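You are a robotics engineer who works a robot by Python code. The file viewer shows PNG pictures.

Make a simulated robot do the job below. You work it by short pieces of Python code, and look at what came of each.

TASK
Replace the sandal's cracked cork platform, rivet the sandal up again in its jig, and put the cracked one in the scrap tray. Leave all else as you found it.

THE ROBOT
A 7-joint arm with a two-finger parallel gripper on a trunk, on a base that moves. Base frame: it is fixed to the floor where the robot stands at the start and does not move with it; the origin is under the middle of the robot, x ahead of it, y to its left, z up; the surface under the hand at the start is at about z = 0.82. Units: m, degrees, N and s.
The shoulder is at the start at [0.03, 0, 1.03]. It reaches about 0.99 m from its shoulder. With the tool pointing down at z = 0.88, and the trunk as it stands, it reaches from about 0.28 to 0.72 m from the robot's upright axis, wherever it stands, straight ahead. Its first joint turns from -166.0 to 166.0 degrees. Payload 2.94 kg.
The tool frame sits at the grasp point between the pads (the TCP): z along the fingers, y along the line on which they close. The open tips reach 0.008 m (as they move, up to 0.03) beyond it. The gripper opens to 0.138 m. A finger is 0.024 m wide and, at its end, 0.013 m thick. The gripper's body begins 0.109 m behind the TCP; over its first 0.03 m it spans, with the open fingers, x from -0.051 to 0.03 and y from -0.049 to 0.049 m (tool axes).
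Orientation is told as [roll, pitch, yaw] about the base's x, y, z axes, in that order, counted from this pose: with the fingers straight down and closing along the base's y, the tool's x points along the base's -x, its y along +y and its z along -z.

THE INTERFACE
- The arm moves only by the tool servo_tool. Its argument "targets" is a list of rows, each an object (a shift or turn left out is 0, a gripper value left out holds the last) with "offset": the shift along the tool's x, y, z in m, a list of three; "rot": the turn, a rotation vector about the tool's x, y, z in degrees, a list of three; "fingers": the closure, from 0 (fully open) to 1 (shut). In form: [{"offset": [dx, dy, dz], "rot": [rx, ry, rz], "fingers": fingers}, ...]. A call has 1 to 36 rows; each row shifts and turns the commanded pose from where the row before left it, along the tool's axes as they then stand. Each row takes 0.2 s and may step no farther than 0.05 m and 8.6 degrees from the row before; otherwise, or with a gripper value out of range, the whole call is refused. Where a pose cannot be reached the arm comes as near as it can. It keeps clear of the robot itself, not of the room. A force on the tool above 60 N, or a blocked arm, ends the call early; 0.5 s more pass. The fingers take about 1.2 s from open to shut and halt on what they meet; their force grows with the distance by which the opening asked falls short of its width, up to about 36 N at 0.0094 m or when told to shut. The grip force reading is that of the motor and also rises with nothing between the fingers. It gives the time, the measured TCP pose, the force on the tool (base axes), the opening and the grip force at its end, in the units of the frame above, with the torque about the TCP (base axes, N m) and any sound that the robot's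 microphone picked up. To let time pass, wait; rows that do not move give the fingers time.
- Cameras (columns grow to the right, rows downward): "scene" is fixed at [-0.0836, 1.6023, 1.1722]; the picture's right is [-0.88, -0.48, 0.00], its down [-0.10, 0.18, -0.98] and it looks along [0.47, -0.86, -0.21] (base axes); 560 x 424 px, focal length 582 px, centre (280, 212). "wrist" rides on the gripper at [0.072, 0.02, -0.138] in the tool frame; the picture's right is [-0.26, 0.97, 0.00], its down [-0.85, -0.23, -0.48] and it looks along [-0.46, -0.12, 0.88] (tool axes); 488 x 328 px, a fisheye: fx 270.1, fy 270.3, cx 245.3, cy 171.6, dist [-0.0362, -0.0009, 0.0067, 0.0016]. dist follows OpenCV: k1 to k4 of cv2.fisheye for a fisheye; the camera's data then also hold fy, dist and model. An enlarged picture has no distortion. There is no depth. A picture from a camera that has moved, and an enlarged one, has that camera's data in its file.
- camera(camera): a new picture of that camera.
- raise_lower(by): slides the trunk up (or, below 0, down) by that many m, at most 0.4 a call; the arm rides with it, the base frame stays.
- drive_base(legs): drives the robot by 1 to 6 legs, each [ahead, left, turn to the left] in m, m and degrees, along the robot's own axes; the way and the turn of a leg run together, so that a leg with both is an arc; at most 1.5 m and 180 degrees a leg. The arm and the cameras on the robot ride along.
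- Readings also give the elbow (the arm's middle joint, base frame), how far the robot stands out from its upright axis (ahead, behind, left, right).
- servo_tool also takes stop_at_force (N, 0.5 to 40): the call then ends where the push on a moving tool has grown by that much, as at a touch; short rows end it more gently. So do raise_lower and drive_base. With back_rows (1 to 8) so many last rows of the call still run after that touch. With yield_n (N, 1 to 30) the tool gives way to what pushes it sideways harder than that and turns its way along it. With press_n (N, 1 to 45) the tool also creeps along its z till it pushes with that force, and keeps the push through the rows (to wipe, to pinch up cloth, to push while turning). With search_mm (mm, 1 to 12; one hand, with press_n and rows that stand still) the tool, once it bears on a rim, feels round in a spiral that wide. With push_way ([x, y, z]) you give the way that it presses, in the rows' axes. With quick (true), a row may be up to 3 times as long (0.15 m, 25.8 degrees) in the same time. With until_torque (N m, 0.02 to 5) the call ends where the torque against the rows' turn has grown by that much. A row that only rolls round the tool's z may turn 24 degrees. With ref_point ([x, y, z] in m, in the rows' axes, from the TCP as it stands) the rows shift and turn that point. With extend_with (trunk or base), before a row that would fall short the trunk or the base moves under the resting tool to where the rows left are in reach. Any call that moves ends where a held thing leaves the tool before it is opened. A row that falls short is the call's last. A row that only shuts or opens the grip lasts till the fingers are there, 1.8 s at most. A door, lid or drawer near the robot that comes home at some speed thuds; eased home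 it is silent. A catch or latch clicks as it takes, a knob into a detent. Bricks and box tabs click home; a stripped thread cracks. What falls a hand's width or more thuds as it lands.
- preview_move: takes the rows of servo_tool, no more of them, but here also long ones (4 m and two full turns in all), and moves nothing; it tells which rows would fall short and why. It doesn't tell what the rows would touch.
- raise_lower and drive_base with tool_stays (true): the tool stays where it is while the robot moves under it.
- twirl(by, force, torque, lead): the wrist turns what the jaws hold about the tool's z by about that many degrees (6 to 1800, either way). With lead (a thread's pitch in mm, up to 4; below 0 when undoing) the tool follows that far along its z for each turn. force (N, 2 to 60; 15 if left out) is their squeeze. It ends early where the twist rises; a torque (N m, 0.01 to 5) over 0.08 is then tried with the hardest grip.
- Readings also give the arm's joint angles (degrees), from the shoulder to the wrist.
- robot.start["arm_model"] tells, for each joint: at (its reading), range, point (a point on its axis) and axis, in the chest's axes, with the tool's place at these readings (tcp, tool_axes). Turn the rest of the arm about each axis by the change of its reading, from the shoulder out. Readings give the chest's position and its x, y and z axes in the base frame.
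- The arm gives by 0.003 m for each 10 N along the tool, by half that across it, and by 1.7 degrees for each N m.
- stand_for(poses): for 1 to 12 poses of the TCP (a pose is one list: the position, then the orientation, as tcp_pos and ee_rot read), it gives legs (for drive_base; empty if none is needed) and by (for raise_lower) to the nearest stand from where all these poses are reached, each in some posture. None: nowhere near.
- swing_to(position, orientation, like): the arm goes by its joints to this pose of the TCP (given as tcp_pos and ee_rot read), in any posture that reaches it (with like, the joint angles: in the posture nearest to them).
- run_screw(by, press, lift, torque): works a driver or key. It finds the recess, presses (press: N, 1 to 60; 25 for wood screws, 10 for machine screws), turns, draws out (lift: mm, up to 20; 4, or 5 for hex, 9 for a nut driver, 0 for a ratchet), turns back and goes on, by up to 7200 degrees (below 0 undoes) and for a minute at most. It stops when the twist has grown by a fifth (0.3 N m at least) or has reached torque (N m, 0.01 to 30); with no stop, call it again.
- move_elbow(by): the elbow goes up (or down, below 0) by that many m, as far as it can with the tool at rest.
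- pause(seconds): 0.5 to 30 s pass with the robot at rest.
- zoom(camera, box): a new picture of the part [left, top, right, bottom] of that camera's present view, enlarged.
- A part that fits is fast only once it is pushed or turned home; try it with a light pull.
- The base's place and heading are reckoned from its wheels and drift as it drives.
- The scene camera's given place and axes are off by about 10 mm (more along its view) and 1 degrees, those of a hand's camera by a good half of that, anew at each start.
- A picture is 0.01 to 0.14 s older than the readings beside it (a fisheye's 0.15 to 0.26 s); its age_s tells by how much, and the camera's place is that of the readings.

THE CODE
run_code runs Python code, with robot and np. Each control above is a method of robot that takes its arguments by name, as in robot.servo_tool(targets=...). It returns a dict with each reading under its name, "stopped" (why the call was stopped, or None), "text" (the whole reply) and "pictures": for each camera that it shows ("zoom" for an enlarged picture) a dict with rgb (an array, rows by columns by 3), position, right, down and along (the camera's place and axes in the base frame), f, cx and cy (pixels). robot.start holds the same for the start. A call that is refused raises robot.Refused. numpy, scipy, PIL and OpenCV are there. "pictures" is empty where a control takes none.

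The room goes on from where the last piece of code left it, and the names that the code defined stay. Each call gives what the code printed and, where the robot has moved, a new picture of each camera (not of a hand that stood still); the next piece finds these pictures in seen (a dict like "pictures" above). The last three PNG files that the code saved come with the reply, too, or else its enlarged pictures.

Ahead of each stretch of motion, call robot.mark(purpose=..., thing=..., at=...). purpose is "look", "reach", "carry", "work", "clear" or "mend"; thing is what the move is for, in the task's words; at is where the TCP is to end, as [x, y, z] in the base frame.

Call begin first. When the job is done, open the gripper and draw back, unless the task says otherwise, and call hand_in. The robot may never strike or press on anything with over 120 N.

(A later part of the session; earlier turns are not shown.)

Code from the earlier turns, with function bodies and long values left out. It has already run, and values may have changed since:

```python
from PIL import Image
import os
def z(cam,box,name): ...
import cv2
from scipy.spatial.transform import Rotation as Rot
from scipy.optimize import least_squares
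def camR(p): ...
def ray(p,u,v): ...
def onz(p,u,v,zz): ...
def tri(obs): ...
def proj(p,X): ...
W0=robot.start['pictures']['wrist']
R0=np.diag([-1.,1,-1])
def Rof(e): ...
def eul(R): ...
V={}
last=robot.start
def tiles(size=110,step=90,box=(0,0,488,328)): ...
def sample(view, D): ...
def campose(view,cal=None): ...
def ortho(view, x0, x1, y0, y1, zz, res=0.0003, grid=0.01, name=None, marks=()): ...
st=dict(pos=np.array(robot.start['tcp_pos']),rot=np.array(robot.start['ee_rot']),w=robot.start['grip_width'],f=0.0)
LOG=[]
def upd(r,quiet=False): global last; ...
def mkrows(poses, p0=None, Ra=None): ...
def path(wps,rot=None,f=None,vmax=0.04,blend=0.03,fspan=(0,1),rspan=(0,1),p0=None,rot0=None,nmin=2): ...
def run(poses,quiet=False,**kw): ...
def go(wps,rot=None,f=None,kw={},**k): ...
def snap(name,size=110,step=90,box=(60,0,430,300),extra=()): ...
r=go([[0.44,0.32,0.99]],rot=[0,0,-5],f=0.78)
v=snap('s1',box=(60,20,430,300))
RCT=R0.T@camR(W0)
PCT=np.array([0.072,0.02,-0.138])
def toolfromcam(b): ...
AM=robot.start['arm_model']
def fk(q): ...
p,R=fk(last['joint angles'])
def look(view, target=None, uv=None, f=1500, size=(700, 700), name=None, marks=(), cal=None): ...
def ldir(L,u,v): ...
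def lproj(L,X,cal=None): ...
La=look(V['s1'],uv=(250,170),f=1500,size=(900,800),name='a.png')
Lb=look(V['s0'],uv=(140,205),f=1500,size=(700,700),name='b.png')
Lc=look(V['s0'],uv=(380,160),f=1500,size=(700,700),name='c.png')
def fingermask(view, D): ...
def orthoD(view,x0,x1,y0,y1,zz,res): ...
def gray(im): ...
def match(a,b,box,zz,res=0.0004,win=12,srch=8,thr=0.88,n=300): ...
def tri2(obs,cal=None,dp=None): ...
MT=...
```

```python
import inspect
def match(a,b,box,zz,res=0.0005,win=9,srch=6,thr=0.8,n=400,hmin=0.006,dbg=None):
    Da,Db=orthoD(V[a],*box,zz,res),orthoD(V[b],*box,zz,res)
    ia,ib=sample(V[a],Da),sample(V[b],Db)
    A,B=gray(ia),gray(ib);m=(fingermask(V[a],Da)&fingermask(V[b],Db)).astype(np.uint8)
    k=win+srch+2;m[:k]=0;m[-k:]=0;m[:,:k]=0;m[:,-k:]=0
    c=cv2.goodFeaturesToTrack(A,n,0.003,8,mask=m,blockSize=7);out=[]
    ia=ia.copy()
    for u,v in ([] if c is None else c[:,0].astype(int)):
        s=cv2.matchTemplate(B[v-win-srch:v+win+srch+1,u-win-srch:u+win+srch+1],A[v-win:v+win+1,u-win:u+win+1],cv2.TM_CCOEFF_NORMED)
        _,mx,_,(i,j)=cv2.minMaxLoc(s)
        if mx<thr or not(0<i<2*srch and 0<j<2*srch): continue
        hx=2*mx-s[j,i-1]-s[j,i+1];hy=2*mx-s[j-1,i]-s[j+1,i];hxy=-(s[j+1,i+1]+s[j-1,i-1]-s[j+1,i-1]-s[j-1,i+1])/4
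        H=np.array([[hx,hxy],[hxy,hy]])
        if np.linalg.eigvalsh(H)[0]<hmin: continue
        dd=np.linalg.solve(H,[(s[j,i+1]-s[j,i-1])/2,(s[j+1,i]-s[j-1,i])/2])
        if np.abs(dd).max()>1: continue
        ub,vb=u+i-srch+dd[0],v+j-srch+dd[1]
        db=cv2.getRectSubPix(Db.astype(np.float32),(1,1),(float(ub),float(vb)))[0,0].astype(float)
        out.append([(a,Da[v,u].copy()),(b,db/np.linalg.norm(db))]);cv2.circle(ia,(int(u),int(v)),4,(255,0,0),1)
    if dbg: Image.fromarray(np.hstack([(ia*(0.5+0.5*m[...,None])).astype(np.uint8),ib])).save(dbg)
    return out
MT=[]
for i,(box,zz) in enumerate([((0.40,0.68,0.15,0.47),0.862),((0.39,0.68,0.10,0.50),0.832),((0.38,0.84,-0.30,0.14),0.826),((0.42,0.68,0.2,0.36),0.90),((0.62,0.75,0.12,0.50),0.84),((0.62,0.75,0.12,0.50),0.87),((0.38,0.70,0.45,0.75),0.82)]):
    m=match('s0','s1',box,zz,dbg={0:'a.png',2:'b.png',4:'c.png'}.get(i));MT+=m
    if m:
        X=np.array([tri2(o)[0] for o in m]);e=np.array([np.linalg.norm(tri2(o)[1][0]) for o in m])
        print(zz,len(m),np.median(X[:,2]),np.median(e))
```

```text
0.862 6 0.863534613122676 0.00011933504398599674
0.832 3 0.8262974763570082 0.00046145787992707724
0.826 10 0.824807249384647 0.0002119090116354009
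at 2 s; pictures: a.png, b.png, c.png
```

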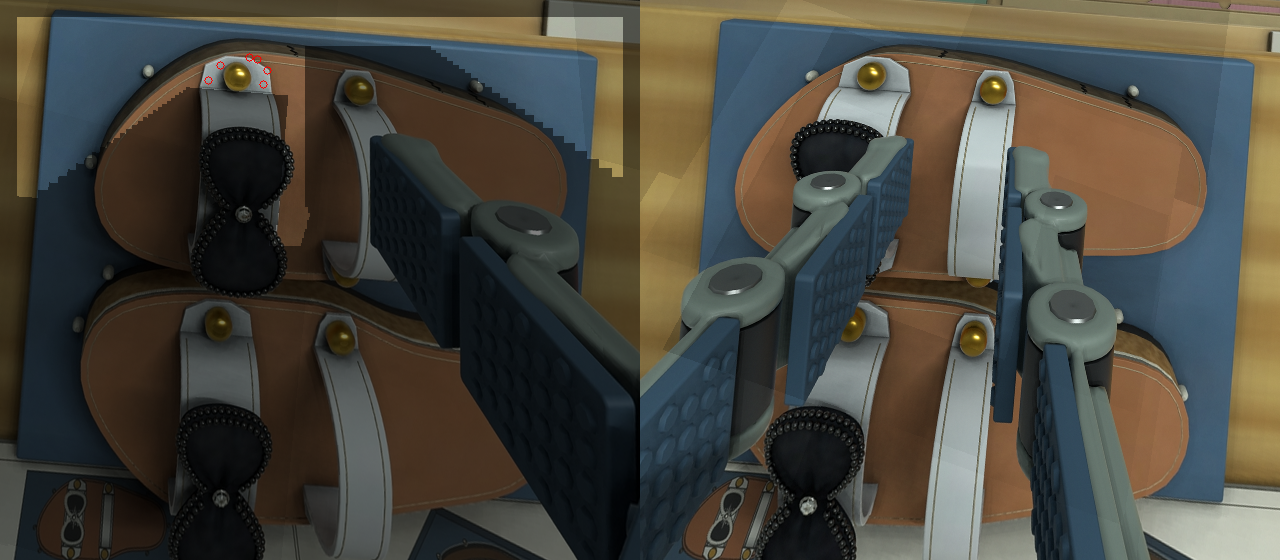

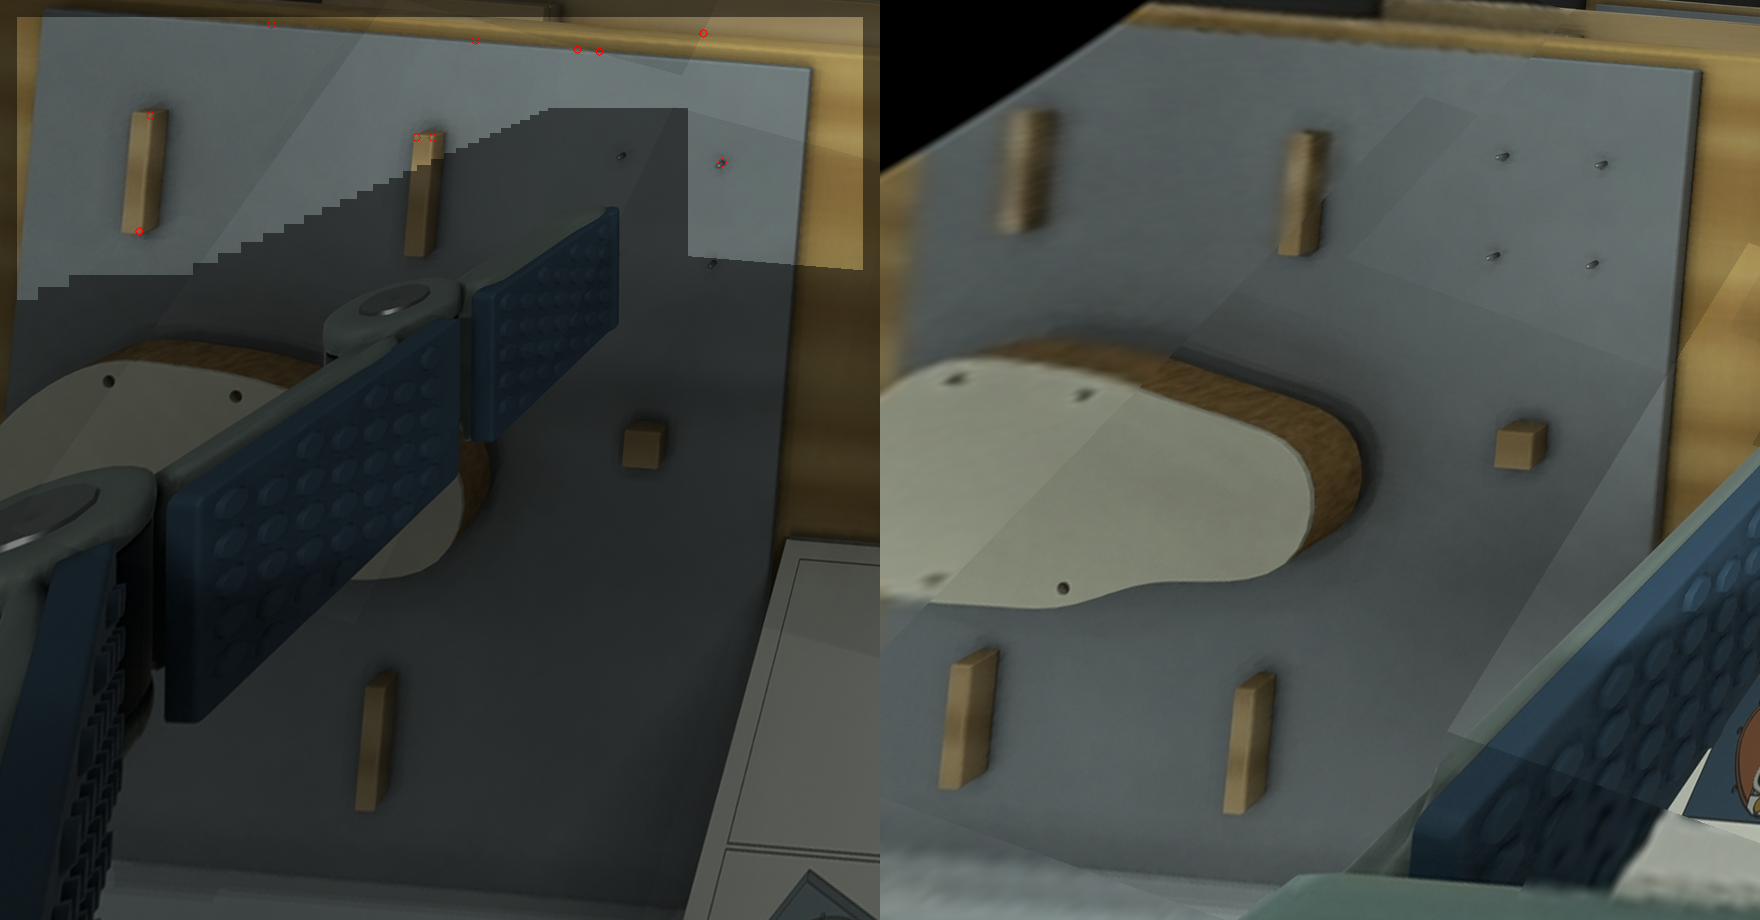

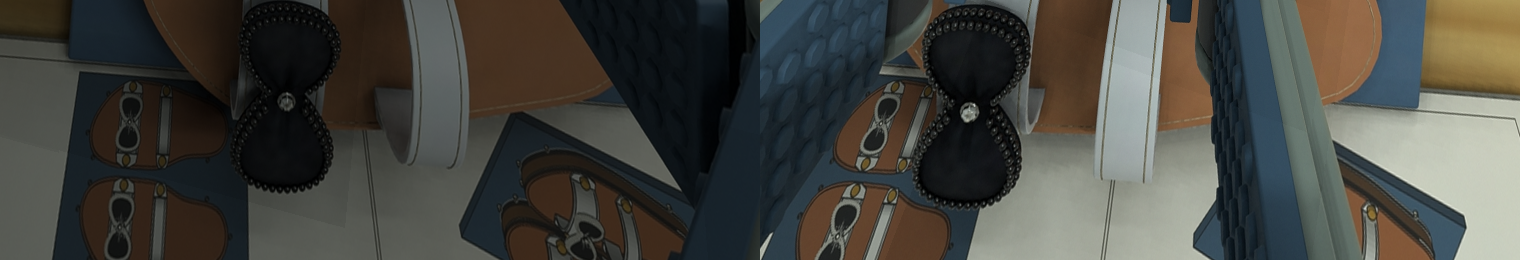

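```python
def fingermask(view,D): return np.ones(D.shape[:2],bool)
MT=[]
for i,(box,zz) in enumerate([((0.40,0.68,0.15,0.47),0.862),((0.39,0.68,0.10,0.50),0.832),((0.38,0.84,-0.30,0.14),0.826),((0.50,0.70,-0.30,0.0),0.852),((0.42,0.68,0.2,0.36),0.90),((0.62,0.75,0.12,0.50),0.84),((0.62,0.75,0.12,0.50),0.855),((0.62,0.75,0.12,0.50),0.87),((0.38,0.70,0.45,0.75),0.82)]):
    m=match('s0','s1',box,zz,thr=0.85,hmin=0.01,dbg={0:'a.png',5:'c.png'}.get(i));MT+=m
    if m:
        X=np.array([tri2(o)[0] for o in m]);e=np.array([np.linalg.norm(tri2(o)[1][0]) for o in m])
        print(zz,len(m),np.median(X[:,2]),np.median(e))
# finger features: (dir, side, kind, view)
FF=[(ldir(Lb,417,207),-1,'tn','s0'),(ldir(Lb,462,380),-1,'tf','s0'),(ldir(Lb,281,333),-1,'bn','s0'),(ldir(Lb,341,518),-1,'bf','s0'),(ldir(Lb,167.5,342.5),-1,'pin','s0'),
    (ldir(Lc,260,134),1,'tn','s0'),(ldir(Lc,227,323),1,'tf','s0'),(ldir(Lc,357,272),1,'bn','s0'),(ldir(Lc,317,475),1,'bf','s0'),(ldir(Lc,496,284.5),1,'pin','s0'),
    (ldir(La,347,226),-1,'tn','s1'),(ldir(La,362,405),-1,'tf','s1'),(ldir(La,281,337),-1,'bn','s1'),(ldir(La,303,536),-1,'bf','s1'),(ldir(La,156,341.5),-1,'pin','s1'),
    (ldir(La,595,224),1,'tn','s1'),(ldir(La,607,337),1,'bn','s1'),(ldir(La,732,340),1,'pin','s1')]
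def fres(x,full=False):
    cal=x[:6];a,Lp,b,c,d,z0,z1,dy=x[6:14];res=[]
    o=PCT+RCT@cal[3:6];Rc=RCT@Rot.from_rotvec(cal[:3]).as_matrix()
    for dr,s,kind,k in FF:
        w=V[k]['w']/2+dy;zt=z0 if k=='s0' else z1
        P={'tn':(a,s*w,zt),'tf':(-a,s*w,zt),'bn':(a,s*w,zt-Lp),'bf':(-a,s*w,zt-Lp),'pin':(b,s*(w+c),zt-d)}[kind]
        e=Rc.T@(np.array(P)-o);e/=np.linalg.norm(e);res+=list((e-dr)*1500/(1.0 if kind=='pin' else 2.5))
    n=len(res)
    for ob in MT:
        res.append(np.linalg.norm(tri2(ob,cal)[1][0])/0.00012)
    res+=list(cal[:3]/0.01)+list(cal[3:]/0.005)+[(a-0.012)/0.0005,(z0-0.008)/0.001,dy/0.0007]
    return np.array(res)
x0=np.r_[np.zeros(6),0.012,0.03,0.014,0.012,0.035,0.008,0.028,0]
s=least_squares(fres,x0,loss='soft_l1',x_scale=0.001);print(s.x,np.degrees(s.x[:3]),'cam in tool',PCT+RCT@s.x[3:6])
print(np.sqrt(np.diag(np.linalg.inv(s.jac.T@s.jac))))
print(np.round(fres(s.x)[:3*len(FF)].reshape(-1,3),1).tolist());print(np.round(fres(s.x)[3*len(FF):],1))
```

```text
0.862 16 0.8641815491958003 7.518244862487718e-05
0.832 5 0.8373579949715056 3.0317076698891082e-05
0.826 7 0.8243050022833949 9.951059032004982e-05
0.852 3 0.8503876772924719 0.00015056926080869113
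0.9 2 0.9027134386966174 7.996540434481707e-05
0.84 7 0.8437795883816938 0.00010954808988083411
0.855 4 0.8529936190566857 0.00019589344073359075
0.87 8 0.8732308472446756 0.0003533362897488188
[ 0.0011 -0.0018 -0.0004 -0.0038 -0.0015 -0.0047  0.0122  0.0326  0.0135  0.0128  0.0364  0.0081  0.029   0.0009] [ 0.0628 -0.103  -0.0228] cam in tool [ 0.0764  0.0172 -0.1414]
[0.0015 0.0014 0.0007 0.0003 0.0006 0.0015 0.0001 0.0005 0.0005 0.0004 0.0011 0.001  0.001  0.0004]
[[-1.3, 0.0, -0.5], [-1.8, -0.5, -0.5], [2.1, 0.6, 0.9], [1.8, 1.9, 0.2], [-0.6, 0.0, -0.3], [1.8, -1.1, -1.0], [1.4, -2.5, -0.7], [-0.1, 0.9, 0.1], [-2.0, 2.3, 1.0], [-0.6, -0.6, 0.3], [-2.7, 0.1, -0.2], [-2.8, -0.9, -0.1], [3.3, -0.5, 0.3], [3.2, -0.2, 0.2], [0.5, 0.8, 0.1], [2.4, -1.6, -0.4], [-2.8, 0.4, 0.3], [0.3, -0.0, -0.1]]
[ 0.4  0.   0.3  1.5  0.7  0.4  0.4  0.4  0.5  0.1  0.4  0.7  0.5  0.3  1.1  0.2  1.   0.2  0.7  0.1  0.   0.8  0.1  0.   1.1  2.6  1.   1.   1.1
  2.3  1.6  0.2  0.5  1.   0.3  3.6  0.1  5.9  0.6  0.1  1.7  0.7  1.4  3.6  0.8  4.7  0.3  3.9  3.3  0.4  4.1  4.6  0.1 -0.2 -0.  -0.8 -0.3 -0.9
  0.3  0.1  1.3]
at 2 s; pictures: a.png, c.png
```

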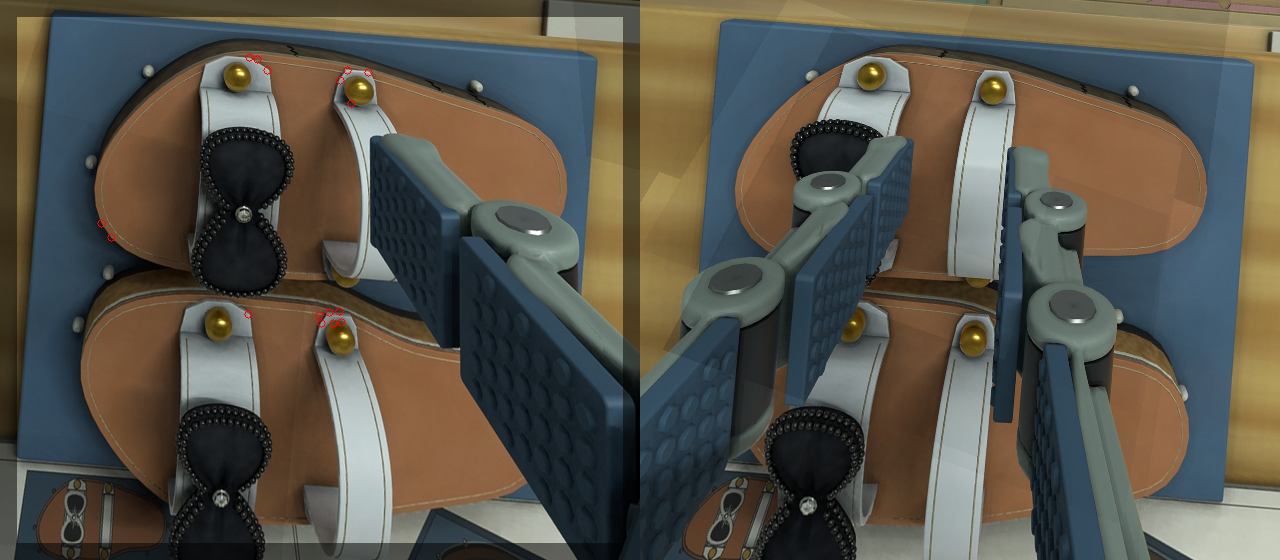

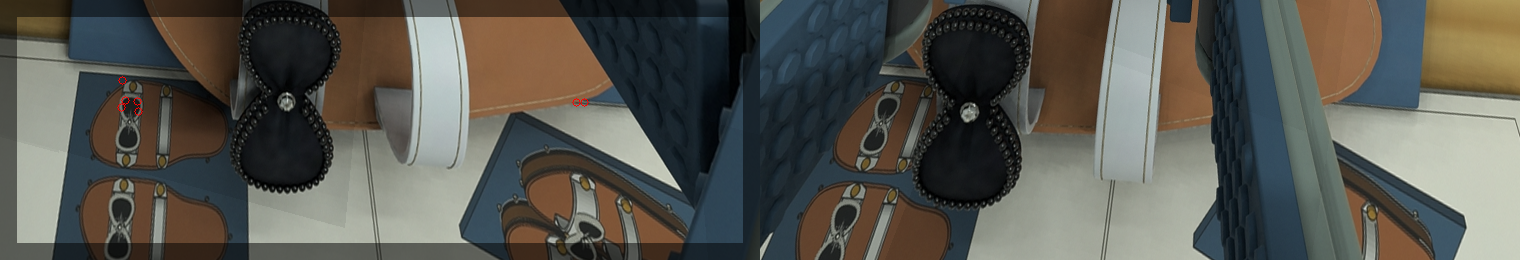

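```python
CAL=s.x[:6].copy()
def pair(keys,target,f=3000,size=(450,450),name='a.png',marks=()):
    Ls=[];ims=[]
    for k in keys:
        L=look(V[k],target=target,f=f,size=size,name='_t.png',marks=marks);L['k']=k;Ls.append(L);ims.append(np.array(Image.open('_t.png')))
    os.remove('_t.png')
    Image.fromarray(np.hstack(ims)).save(name);return Ls
def T3(Ls,uvs):
    X,e=tri2([(L['k'],ldir(L,*uv)) for L,uv in zip(Ls,uvs) if uv is not None]);print(X,np.round(np.linalg.norm(e,axis=1)*1000,2));return X
def Lz(L,u,v,zz):
    o,Rc=campose(L['view']);d=Rc@ldir(L,u,v);return o+d*(zz-o[2])/d[2]
V['s1']['tiles']+=tiles(56,45,(175,90,280,146))
LB=pair(['s0','s1'],[0.440,0.323,0.868],f=4000,size=(500,500),name='a.png')
LA=pair(['s0','s1'],[0.434,0.262,0.868],f=4000,size=(600,500),name='b.png')
S2=z('scene',[335,200,385,238],'c.png')
```

```text
c.png (424, 560, 3) {'position': array([-0.0836,  1.6023,  1.1722]), 'right': array([-0.8753, -0.4835,  0.    ]), 'down': array([-0.1003,  0.1816, -0.9782]), 'along': array([ 0.473 , -0.8563, -0.2075]), 'f': 6499.1, 'cx': -612.6, 'cy': 133.9, 'age_s': 0.031}
at 2 s; pictures: a.png, b.png, c.png
```

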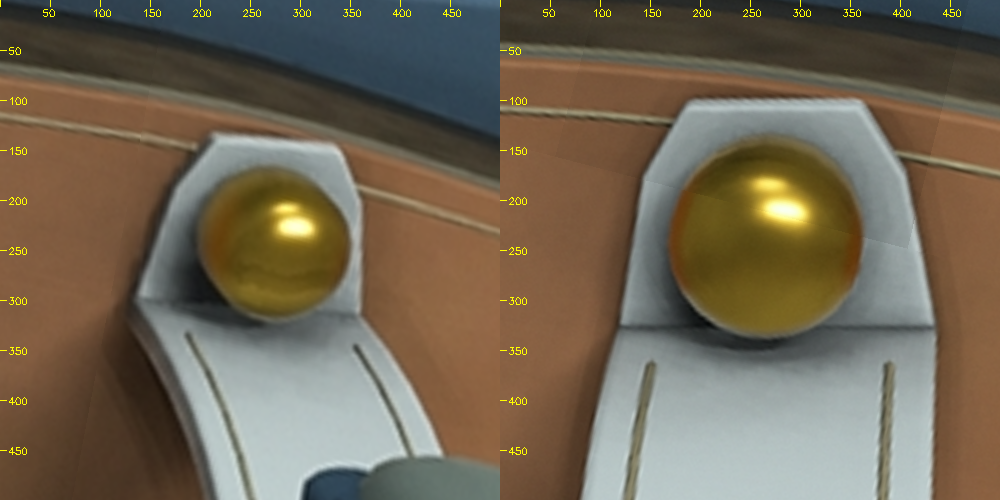

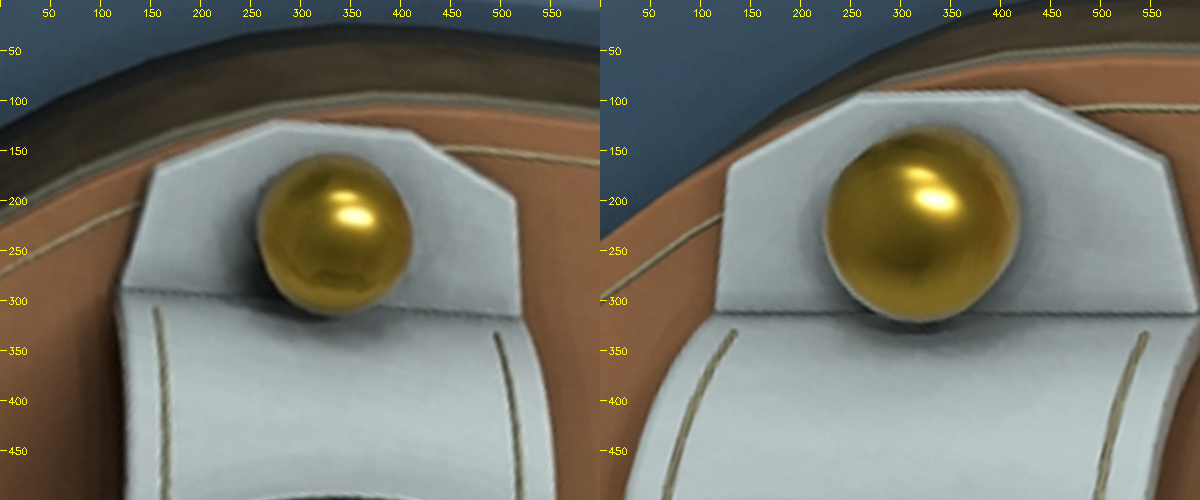

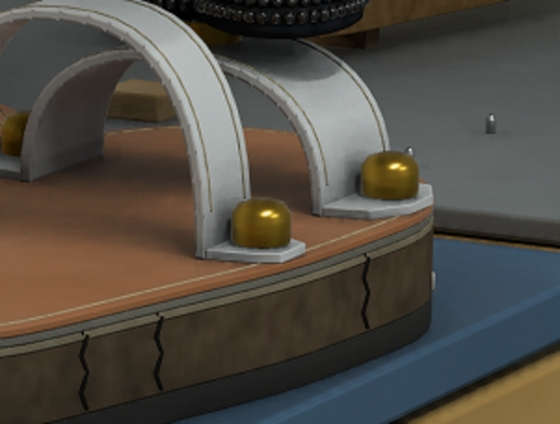

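```python
print('B tab');tb=[T3(LB,u) for u in [[(212,134),(188,101)],[(338,146),(362,101)],[(137,298),(121,325)],[(360,314),(434,327)]]]
print('B cap');cB=T3(LB,[(274.5,243.5),(266,236)])
print('A tab');ta=[T3(LA,u) for u in [[(272,122),(258,92)],[(411,131),(428,91)],[(121,287),(116,312)],[(521,317),(594,314)],[(157,167),(131,165)],[(515,198),(566,159)]]]
print('A cap');cA=T3(LA,[(334.5,233.5),(321,223.5)])
print('dia',193/4000*np.linalg.norm(cB-campose(V['s1'])[0]))
print('yaw from tabs',np.degrees(np.arctan2(-(ta[3]-ta[2])[0],(ta[3]-ta[2])[1])),np.degrees(np.arctan2(-(tb[3]-tb[2])[0],(tb[3]-tb[2])[1])))
LJ1=pair(['s0','s1'],[0.412,0.170,0.832],f=2500,size=(400,400),name='a.png')
LJ2=pair(['s0','s1'],[0.434,0.460,0.832],f=2500,size=(400,400),name='b.png')
LC=pair(['s0','s1'],[0.545,0.29,0.868],f=2000,size=(700,600),name='c.png')
```

```text
B tab
[0.4301 0.3195 0.8642] [0.04 0.04]
[0.431  0.3314 0.8648] [0.04 0.04]
[0.4453 0.3134 0.8661] [0.08 0.08]
[0.4471 0.335  0.8659] [0.02 0.02]
B cap
[0.4384 0.3244 0.8706] [0.02 0.02]
A tab
[0.4233 0.2596 0.8644] [0.19 0.19]
[0.4243 0.2719 0.864 ] [0.06 0.06]
[0.4381 0.2467 0.8657] [0.06 0.06]
[0.4407 0.2822 0.8667] [0.02 0.02]
[0.4274 0.2495 0.8653] [0.02 0.02]
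[0.43   0.2813 0.8651] [0.19 0.19]
A cap
[0.4316 0.2646 0.8705] [0.02 0.02]
dia 0.013052268906705543
yaw from tabs -4.1599227689560605 -4.895737723318459
at 2 s; pictures: a.png, b.png, c.png
```

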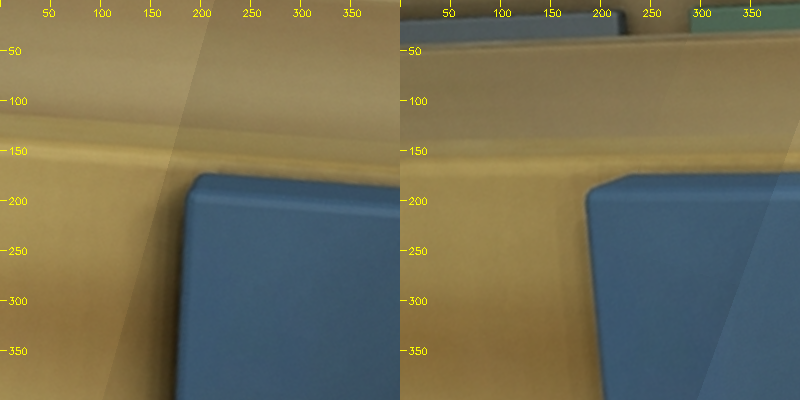

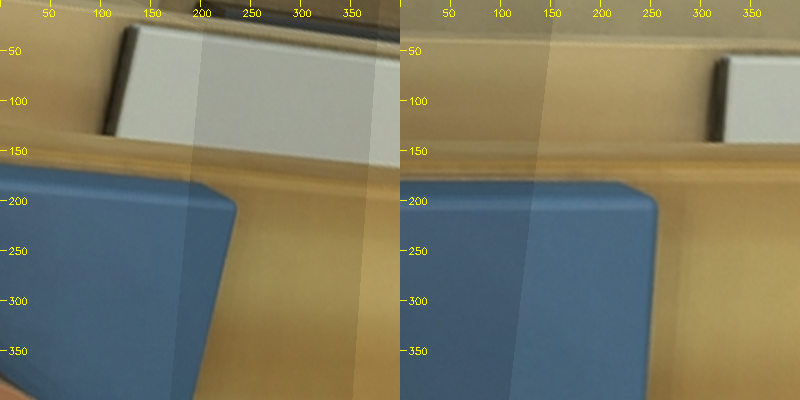

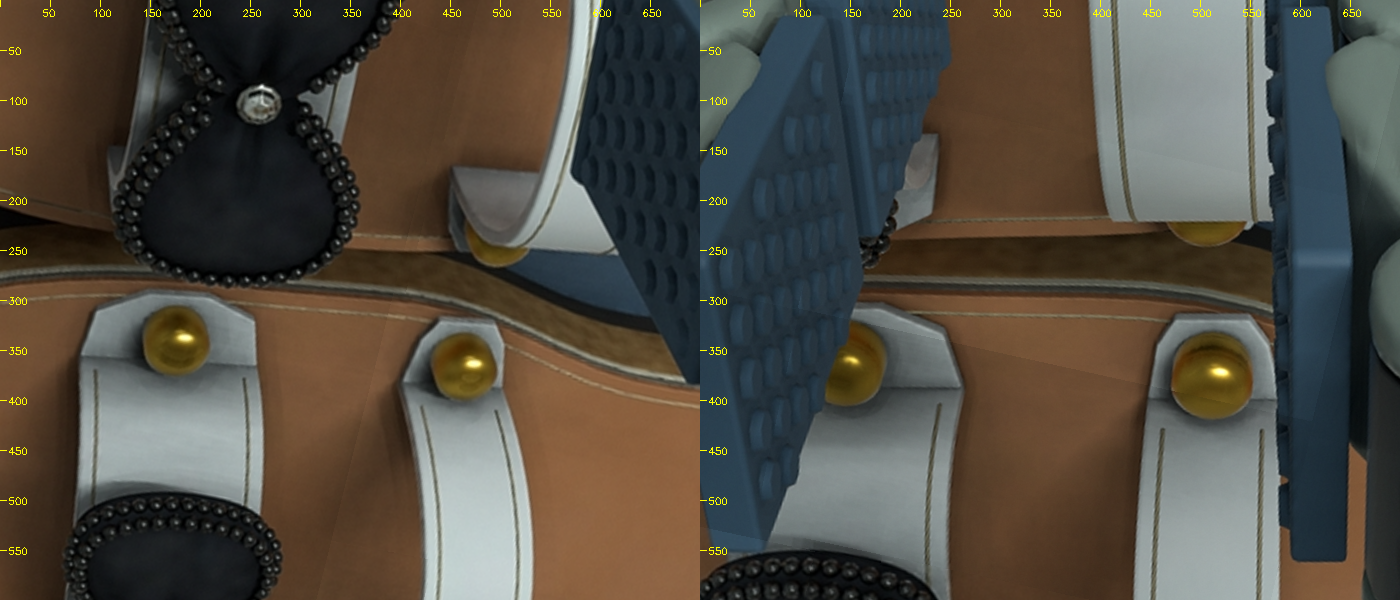

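```python
j1=T3(LJ1,[(187,199),(187,197)]);j2=T3(LJ2,[(237,208),(257,208)])
print('jig yaw',np.degrees(np.arctan2(-(j2-j1)[0],(j2-j1)[1])),np.linalg.norm(j2-j1))
oB=T3(LC,[(464,366),(512,375)]);oA=T3(LC,[(176,341),(146,362)])
print('D guess',Lz(LC[0],498,232,0.8706),Lz(LC[1],506,203,0.8706))
print('wall foot inner',Lz(LC[0],451,167,0.8635),Lz(LC[0],108,146,0.8635),Lz(LC[1],238,134,0.8635))
LP=pair(['s0','s1'],[0.483,0.03,0.826],f=3000,size=(650,650),name='a.png')
S3=z('scene',[300,183,365,232],'b.png')
S4=z('scene',[370,185,420,222],'c.png')
```

```text
[0.4116 0.1681 0.8323] [0.2 0.2]
[0.4355 0.4679 0.8325] [0.14 0.14]
jig yaw -4.564913317788693 0.3007109702103089
[0.5591 0.3148 0.8716] [0.09 0.09]
[0.5524 0.2551 0.8714] [0.1 0.1]
D guess [0.5269 0.3174 0.8706] [0.5273 0.3172 0.8706]
wall foot inner [0.5164 0.3079 0.8635] [0.5127 0.2407 0.8635] [0.5155 0.2763 0.8635]
b.png (424, 560, 3) {'position': array([-0.0836,  1.6023,  1.1722]), 'right': array([-0.8753, -0.4835,  0.    ]), 'down': array([-0.1003,  0.1816, -0.9782]), 'along': array([ 0.473 , -0.8563, -0.2075]), 'f': 5018.2, 'cx': -172.3, 'cy': 250.8, 'age_s': 0.031}
c.png (424, 560, 3) {'position': array([-0.0836,  1.6023,  1.1722]), 'right': array([-0.8753, -0.4835,  0.    ]), 'down': array([-0.1003,  0.1816, -0.9782]), 'along': array([ 0.473 , -0.8563, -0.2075]), 'f': 6523.6, 'cx': -1008.0, 'cy': 307.2, 'age_s': 0.031}
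at 2 s; pictures: a.png, b.png, c.png
```

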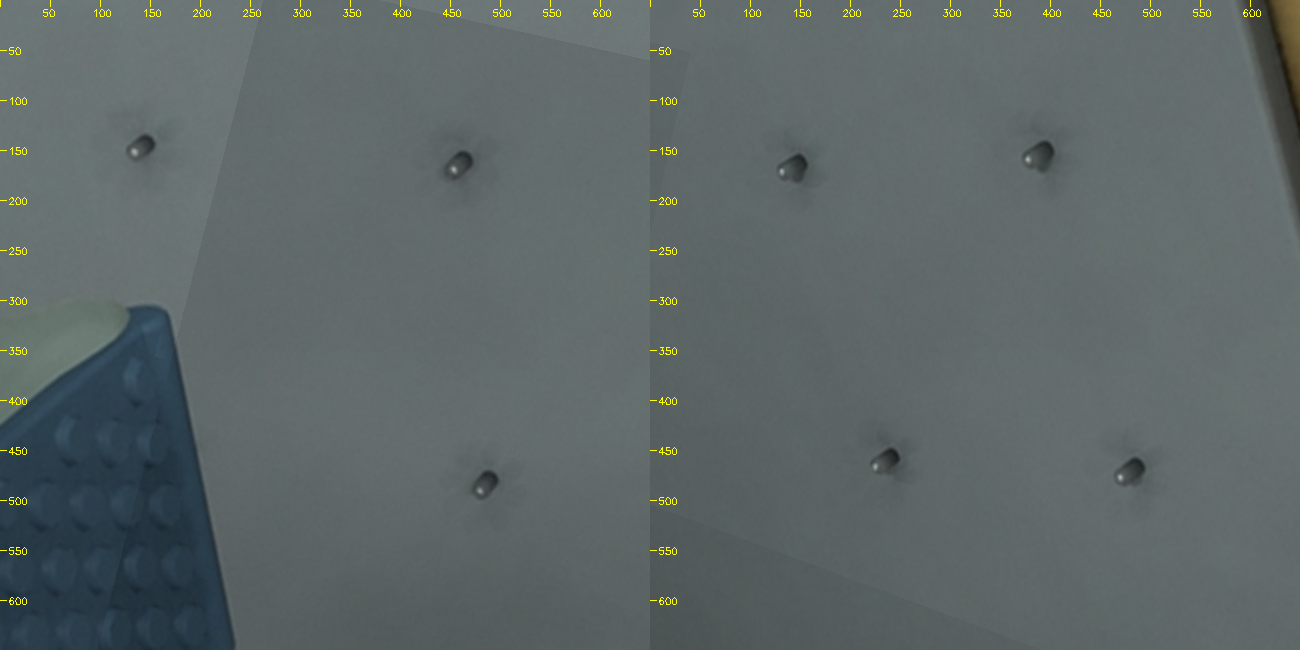

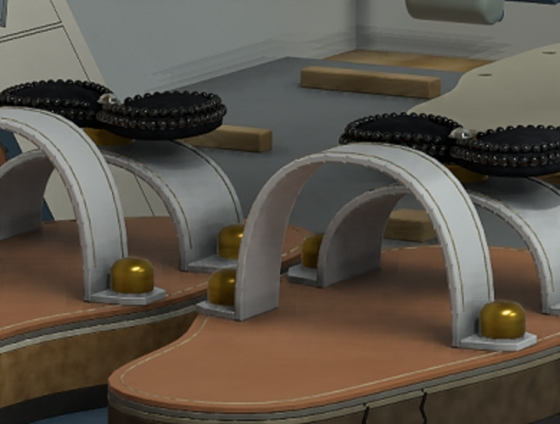

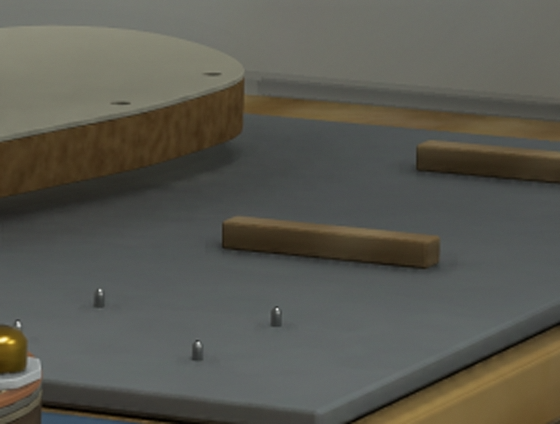

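```python
pins=[T3(LP,u) for u in [[(135,152),(136,172)],[(453,170),(379,160)],[(480,490),(472,477)]]]
pinb=[T3(LP,u) for u in [[(146,144),(148,163)],[(464,161),(395,151)],[(490,480),(486,467)]]]
YAW=-4.56;ex=np.array([np.cos(np.radians(YAW)),np.sin(np.radians(YAW)),0]);ey=np.array([-ex[1],ex[0],0]);ez=np.array([0,0,1.])
CAP={'B':cB.copy(),'A':cA.copy(),'D':cB+0.089*ex,'C':cA+0.0927*ex}
def upd(r,quiet=False):
    global last
    last=r;b=r.get('pictures',{}).get('wrist') or robot.camera(camera='wrist')['pictures']['wrist']
    p,R=toolfromcam(b);st['pos']=p;st['rot']=eul(R);st['w']=r['grip_width'];LOG.append(dict({k:v for k,v in r.items() if k!='pictures'},cp=p,cr=st['rot']))
    if not quiet:
        known=('time_s','tcp_pos','ee_rot','wrist_force','moment','grip_width','grasp_force','joint angles','elbow','trunk travel','robot x','stands out','chest','joints allow')
        print('t',r['time_s'],'pos',p,'rot',np.round(st['rot'],2),'F',r['wrist_force'],'M',r['moment'],'w',r['grip_width'],'g',r['grasp_force'],'stop',r['stopped'],[l for l in r['text'].split('\n') if not l.startswith(known)])
    return r
upd(last)
def at(p,zz): return np.array([p[0],p[1],zz])
def fw(w): return 1-w/0.138
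tg=at(CAP['B']-0.006*ex,0.910)
robot.mark(purpose='reach',thing='rivet cap',at=list(at(tg,0.896)))
go([tg],rot=[0,0,YAW],f=fw(0.022),vmax=0.03)
print(tg)
v=snap('B1',box=(60,20,430,300),extra=[(60,48,(190,110,320,220))])
L=look(v,target=CAP['B'],f=2500,size=(800,700),name='a.png',marks=[CAP['B']])
S=z('scene',[335,185,395,245],'b.png')
```

```text
[0.4538 0.006  0.8291] [0.09 0.09]
[0.4574 0.0563 0.8301] [0.06 0.06]
[0.5074 0.0524 0.8305] [0.01 0.01]
[0.4534 0.0068 0.8269] [0.12 0.12]
[0.4574 0.0567 0.8267] [0.01 0.01]
[0.5073 0.0529 0.8275] [0.01 0.01]
t 1.7 pos [0.4425 0.3201 0.9899] rot [-0.26 -0.23 -4.75] F [-1.2, 0.2, -1.0] M [0.01, -0.01, -0.02] w 0.03 g 0.3 stop None []
t 3.3 pos [0.4301 0.326  0.9078] rot [ 0.17  0.26 -4.81] F [0.0, -0.7, 0.6] M [0.01, -0.01, 0.01] w 0.0217 g 0.0 stop None []
[0.4324 0.3249 0.91  ]
b.png (424, 560, 3) {'position': array([-0.0836,  1.6023,  1.1722]), 'right': array([-0.8753, -0.4835,  0.    ]), 'down': array([-0.1003,  0.1816, -0.9782]), 'along': array([ 0.473 , -0.8563, -0.2075]), 'f': 4116.1, 'cx': -320.7, 'cy': 190.8, 'age_s': 0.035}
at 3 s; pictures: scene, wrist, a.png, b.png
```

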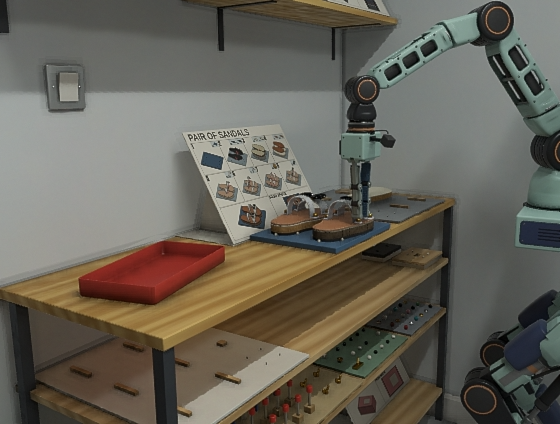

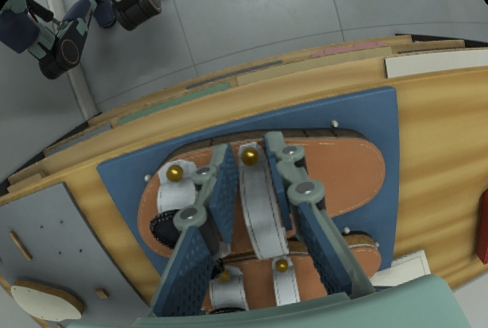

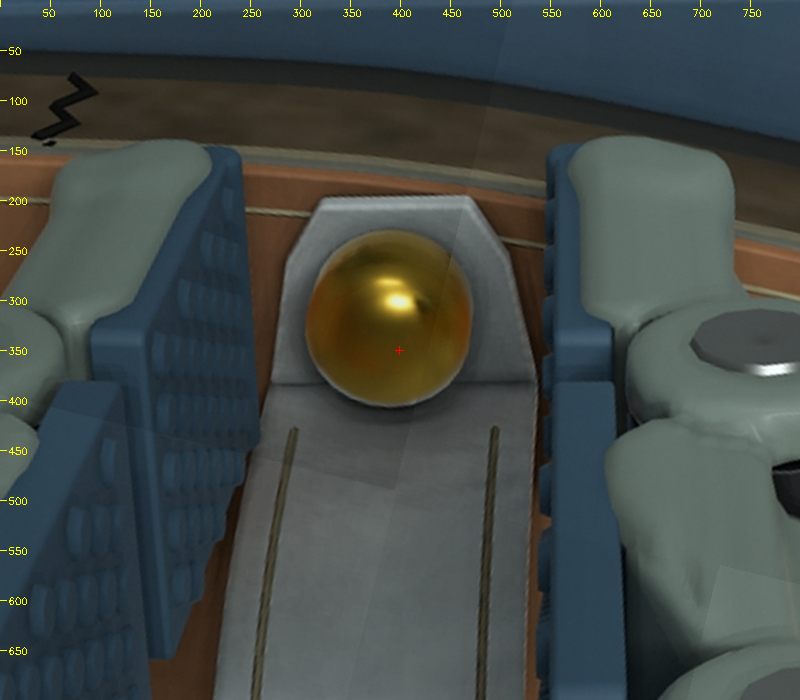

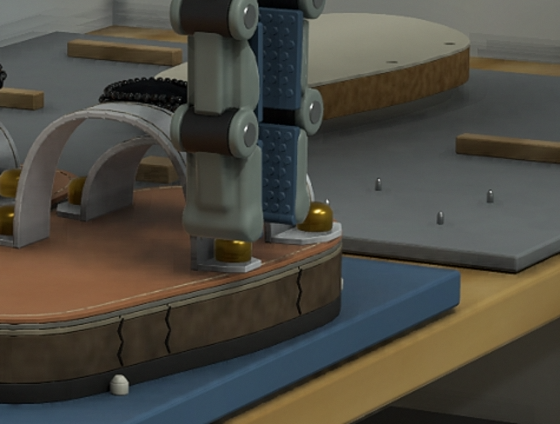

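```python
for l in LOG:
    p,R=fk(l['joint angles']);print(l['tcp_pos'],l['ee_rot'],'fk',p+l['chest position'],np.round(eul(R),2),'cam',l.get('cp'),l.get('cr'),l['chest position'],l['robot x, y, heading'])
print(last['text'])
MT2={}
for a,b in [('s1','B1'),('s0','B1')]:
    M=[]
    for i,(box,zz) in enumerate([((0.40,0.68,0.15,0.47),0.864),((0.39,0.68,0.10,0.50),0.834),((0.38,0.84,-0.30,0.14),0.826),((0.50,0.70,-0.30,0.0),0.852),((0.42,0.68,0.2,0.36),0.905),((0.38,0.70,0.45,0.75),0.82)]):
        m=match(a,b,box,zz,thr=0.85,hmin=0.01,srch=10,dbg={0:'a.png',1:'b.png',2:'c.png'}.get(i) if a=='s1' else None);M+=m
        if m:
            X=np.array([tri2(o)[0] for o in m]);e=np.array([np.linalg.norm(tri2(o)[1][0]) for o in m])
            print(a,b,zz,len(m),np.median(X[:,2]),np.median(e))
    MT2[a,b]=M
```

```text
[0.4417, 0.3193, 0.9889] [-0.3, -0.2, -4.6] fk [0.4422 0.319  0.9894] [-0.29 -0.19 -4.75] cam None None [0.0005, -0.0006, 1.03] [0.0023, -0.0006, -0.0]
[0.4417, 0.3193, 0.9889] [-0.3, -0.2, -4.6] fk [0.4422 0.319  0.9894] [-0.29 -0.19 -4.75] cam [0.4425 0.3201 0.9899] [-0.2611 -0.2342 -4.7514] [0.0005, -0.0006, 1.03] [0.0023, -0.0006, -0.0]
[0.4286, 0.3248, 0.9083] [0.1, 0.3, -4.8] fk [0.4296 0.3258 0.9086] [ 0.19  0.32 -4.71] cam [0.4301 0.326  0.9078] [ 0.1744  0.2613 -4.8112] [0.0004, -0.0005, 1.03] [0.0023, -0.0006, -0.0]
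time_s: 3.3
tcp_pos: [0.4286, 0.3248, 0.9083]
ee_rot: [0.1, 0.3, -4.8]
wrist_force: [0.0, -0.7, 0.6]
moment: [0.01, -0.01, 0.01]
grip_width: 0.0217
grasp_force: 0.0
joint angles: [-30.5, 28.3, 11.5, 93.2, -5.9, 59.2, 48.4]
elbow: [0.2023, 0.1081, 1.3288]
joints allow a turn about the tool's z of: [170.0, -260.0]
trunk travel left (down, up): [-0.25, 0.204]
robot x, y, heading: [0.0023, -0.0006, -0.0]
stands out: [0.483, 0.283, 0.376, 0.283]
chest position: [0.0004, -0.0005, 1.03]
chest axes: [[1.0, 0.0, 0.0001], [0.0, 1.0, -0.0001], [-0.0001, 0.0001, 1.0]]
s1 B1 0.864 24 0.8612189138586941 0.0008270274514711232
s1 B1 0.834 15 0.8351550367795684 0.0009455818435967217
s1 B1 0.826 10 0.8273184307272332 0.0010085761980293743
s1 B1 0.852 14 0.8526081000949619 0.0008909318529410386
s1 B1 0.905 17 0.9097102494775986 0.00042621481026526906
s1 B1 0.82 1 0.8077269053782867 0.0004897494089392682
s0 B1 0.864 10 0.8659161637723125 0.0012527091713254532
s0 B1 0.834 3 0.8386726091148685 0.0014997968652915533
s0 B1 0.826 2 0.8284443289660219 0.0008698253484487695
s0 B1 0.82 1 0.8332909916708852 0.0015569092429041553
at 3 s; pictures: a.png, b.png, c.png
```

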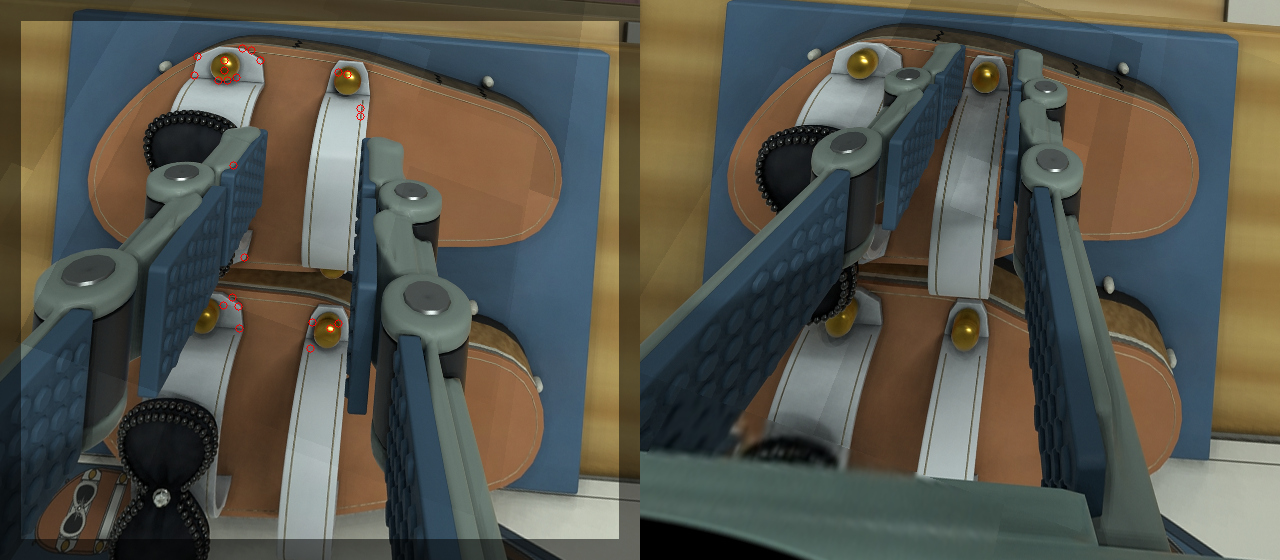

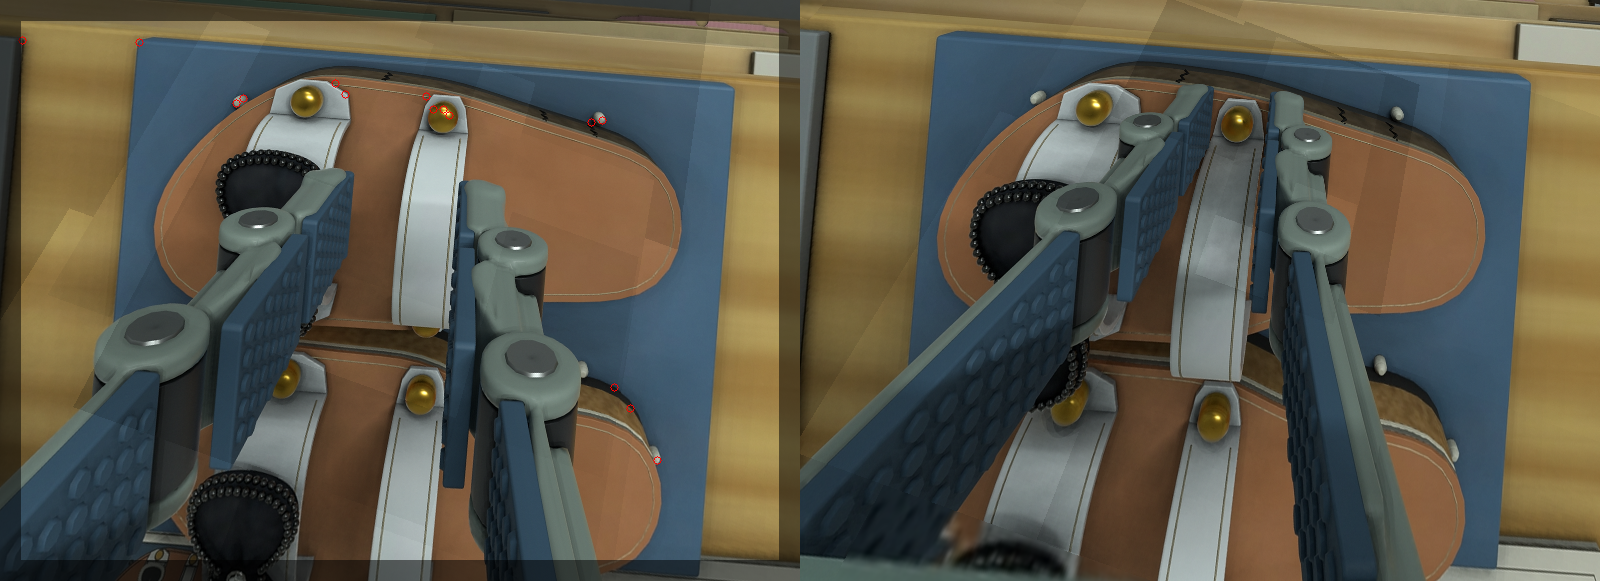

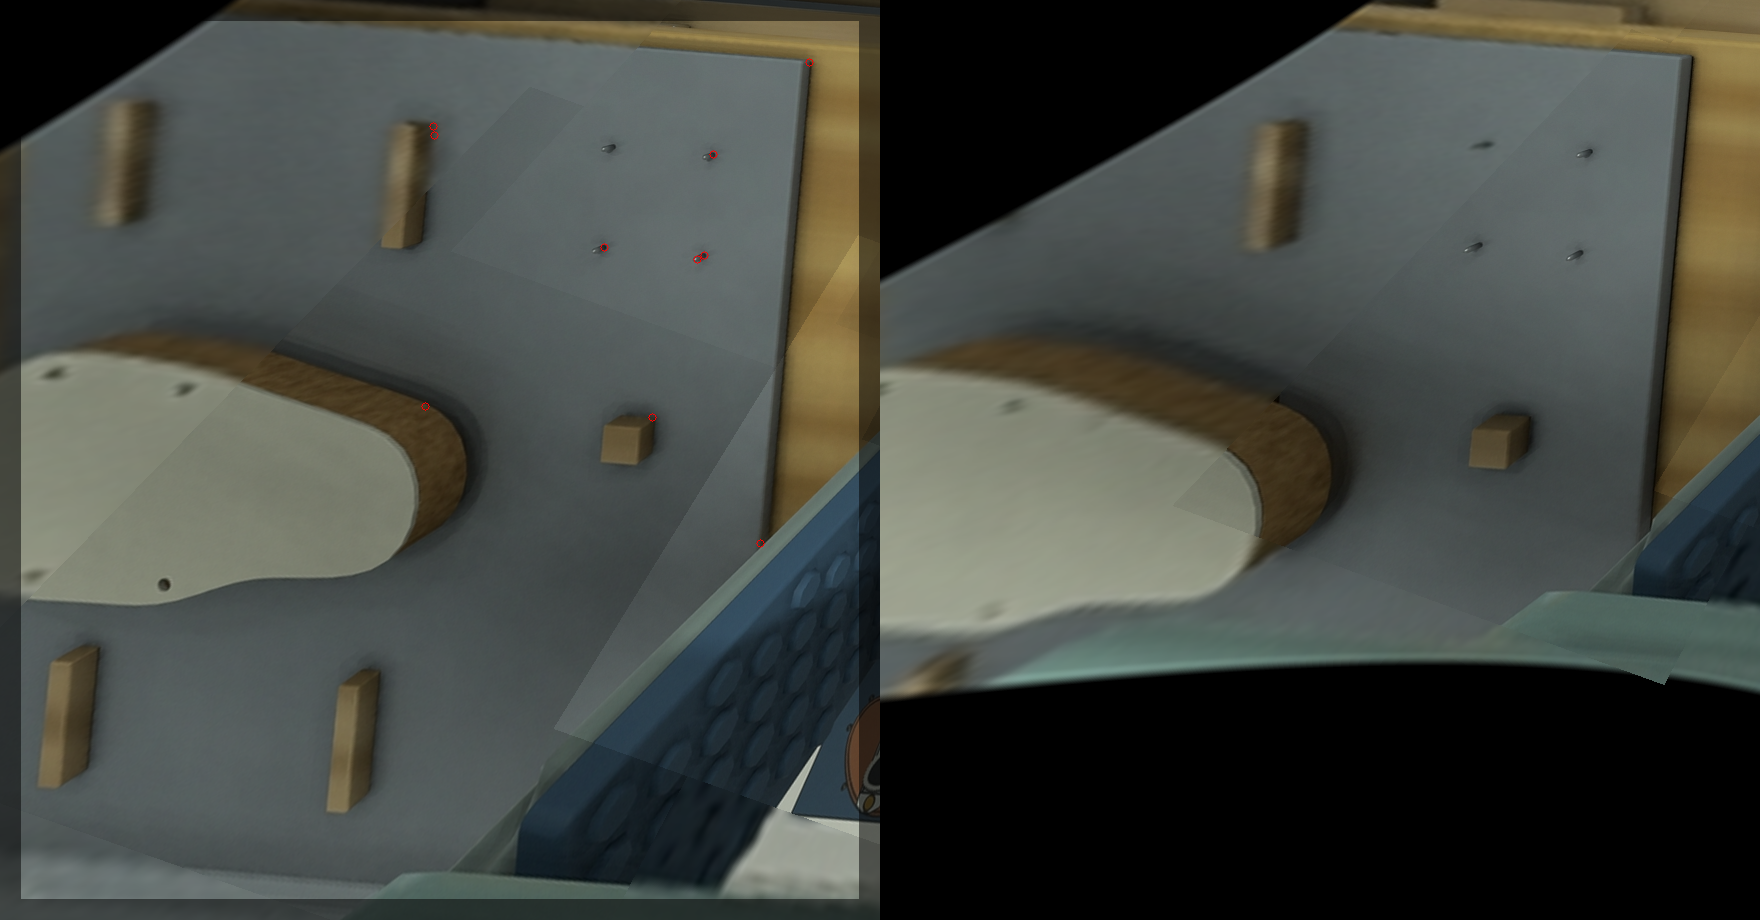

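```python
K3=['s0','s1','B1']
G1=pair(K3,[0.440,0.323,0.868],f=3000,size=(450,450),name='a.png')
G2=pair(K3,[0.434,0.250,0.860],f=2200,size=(600,450),name='b.png')
G3=pair(K3,[0.555,0.30,0.868],f=2200,size=(600,450),name='c.png')
```

```text
at 3 s; pictures: a.png, b.png, c.png
```

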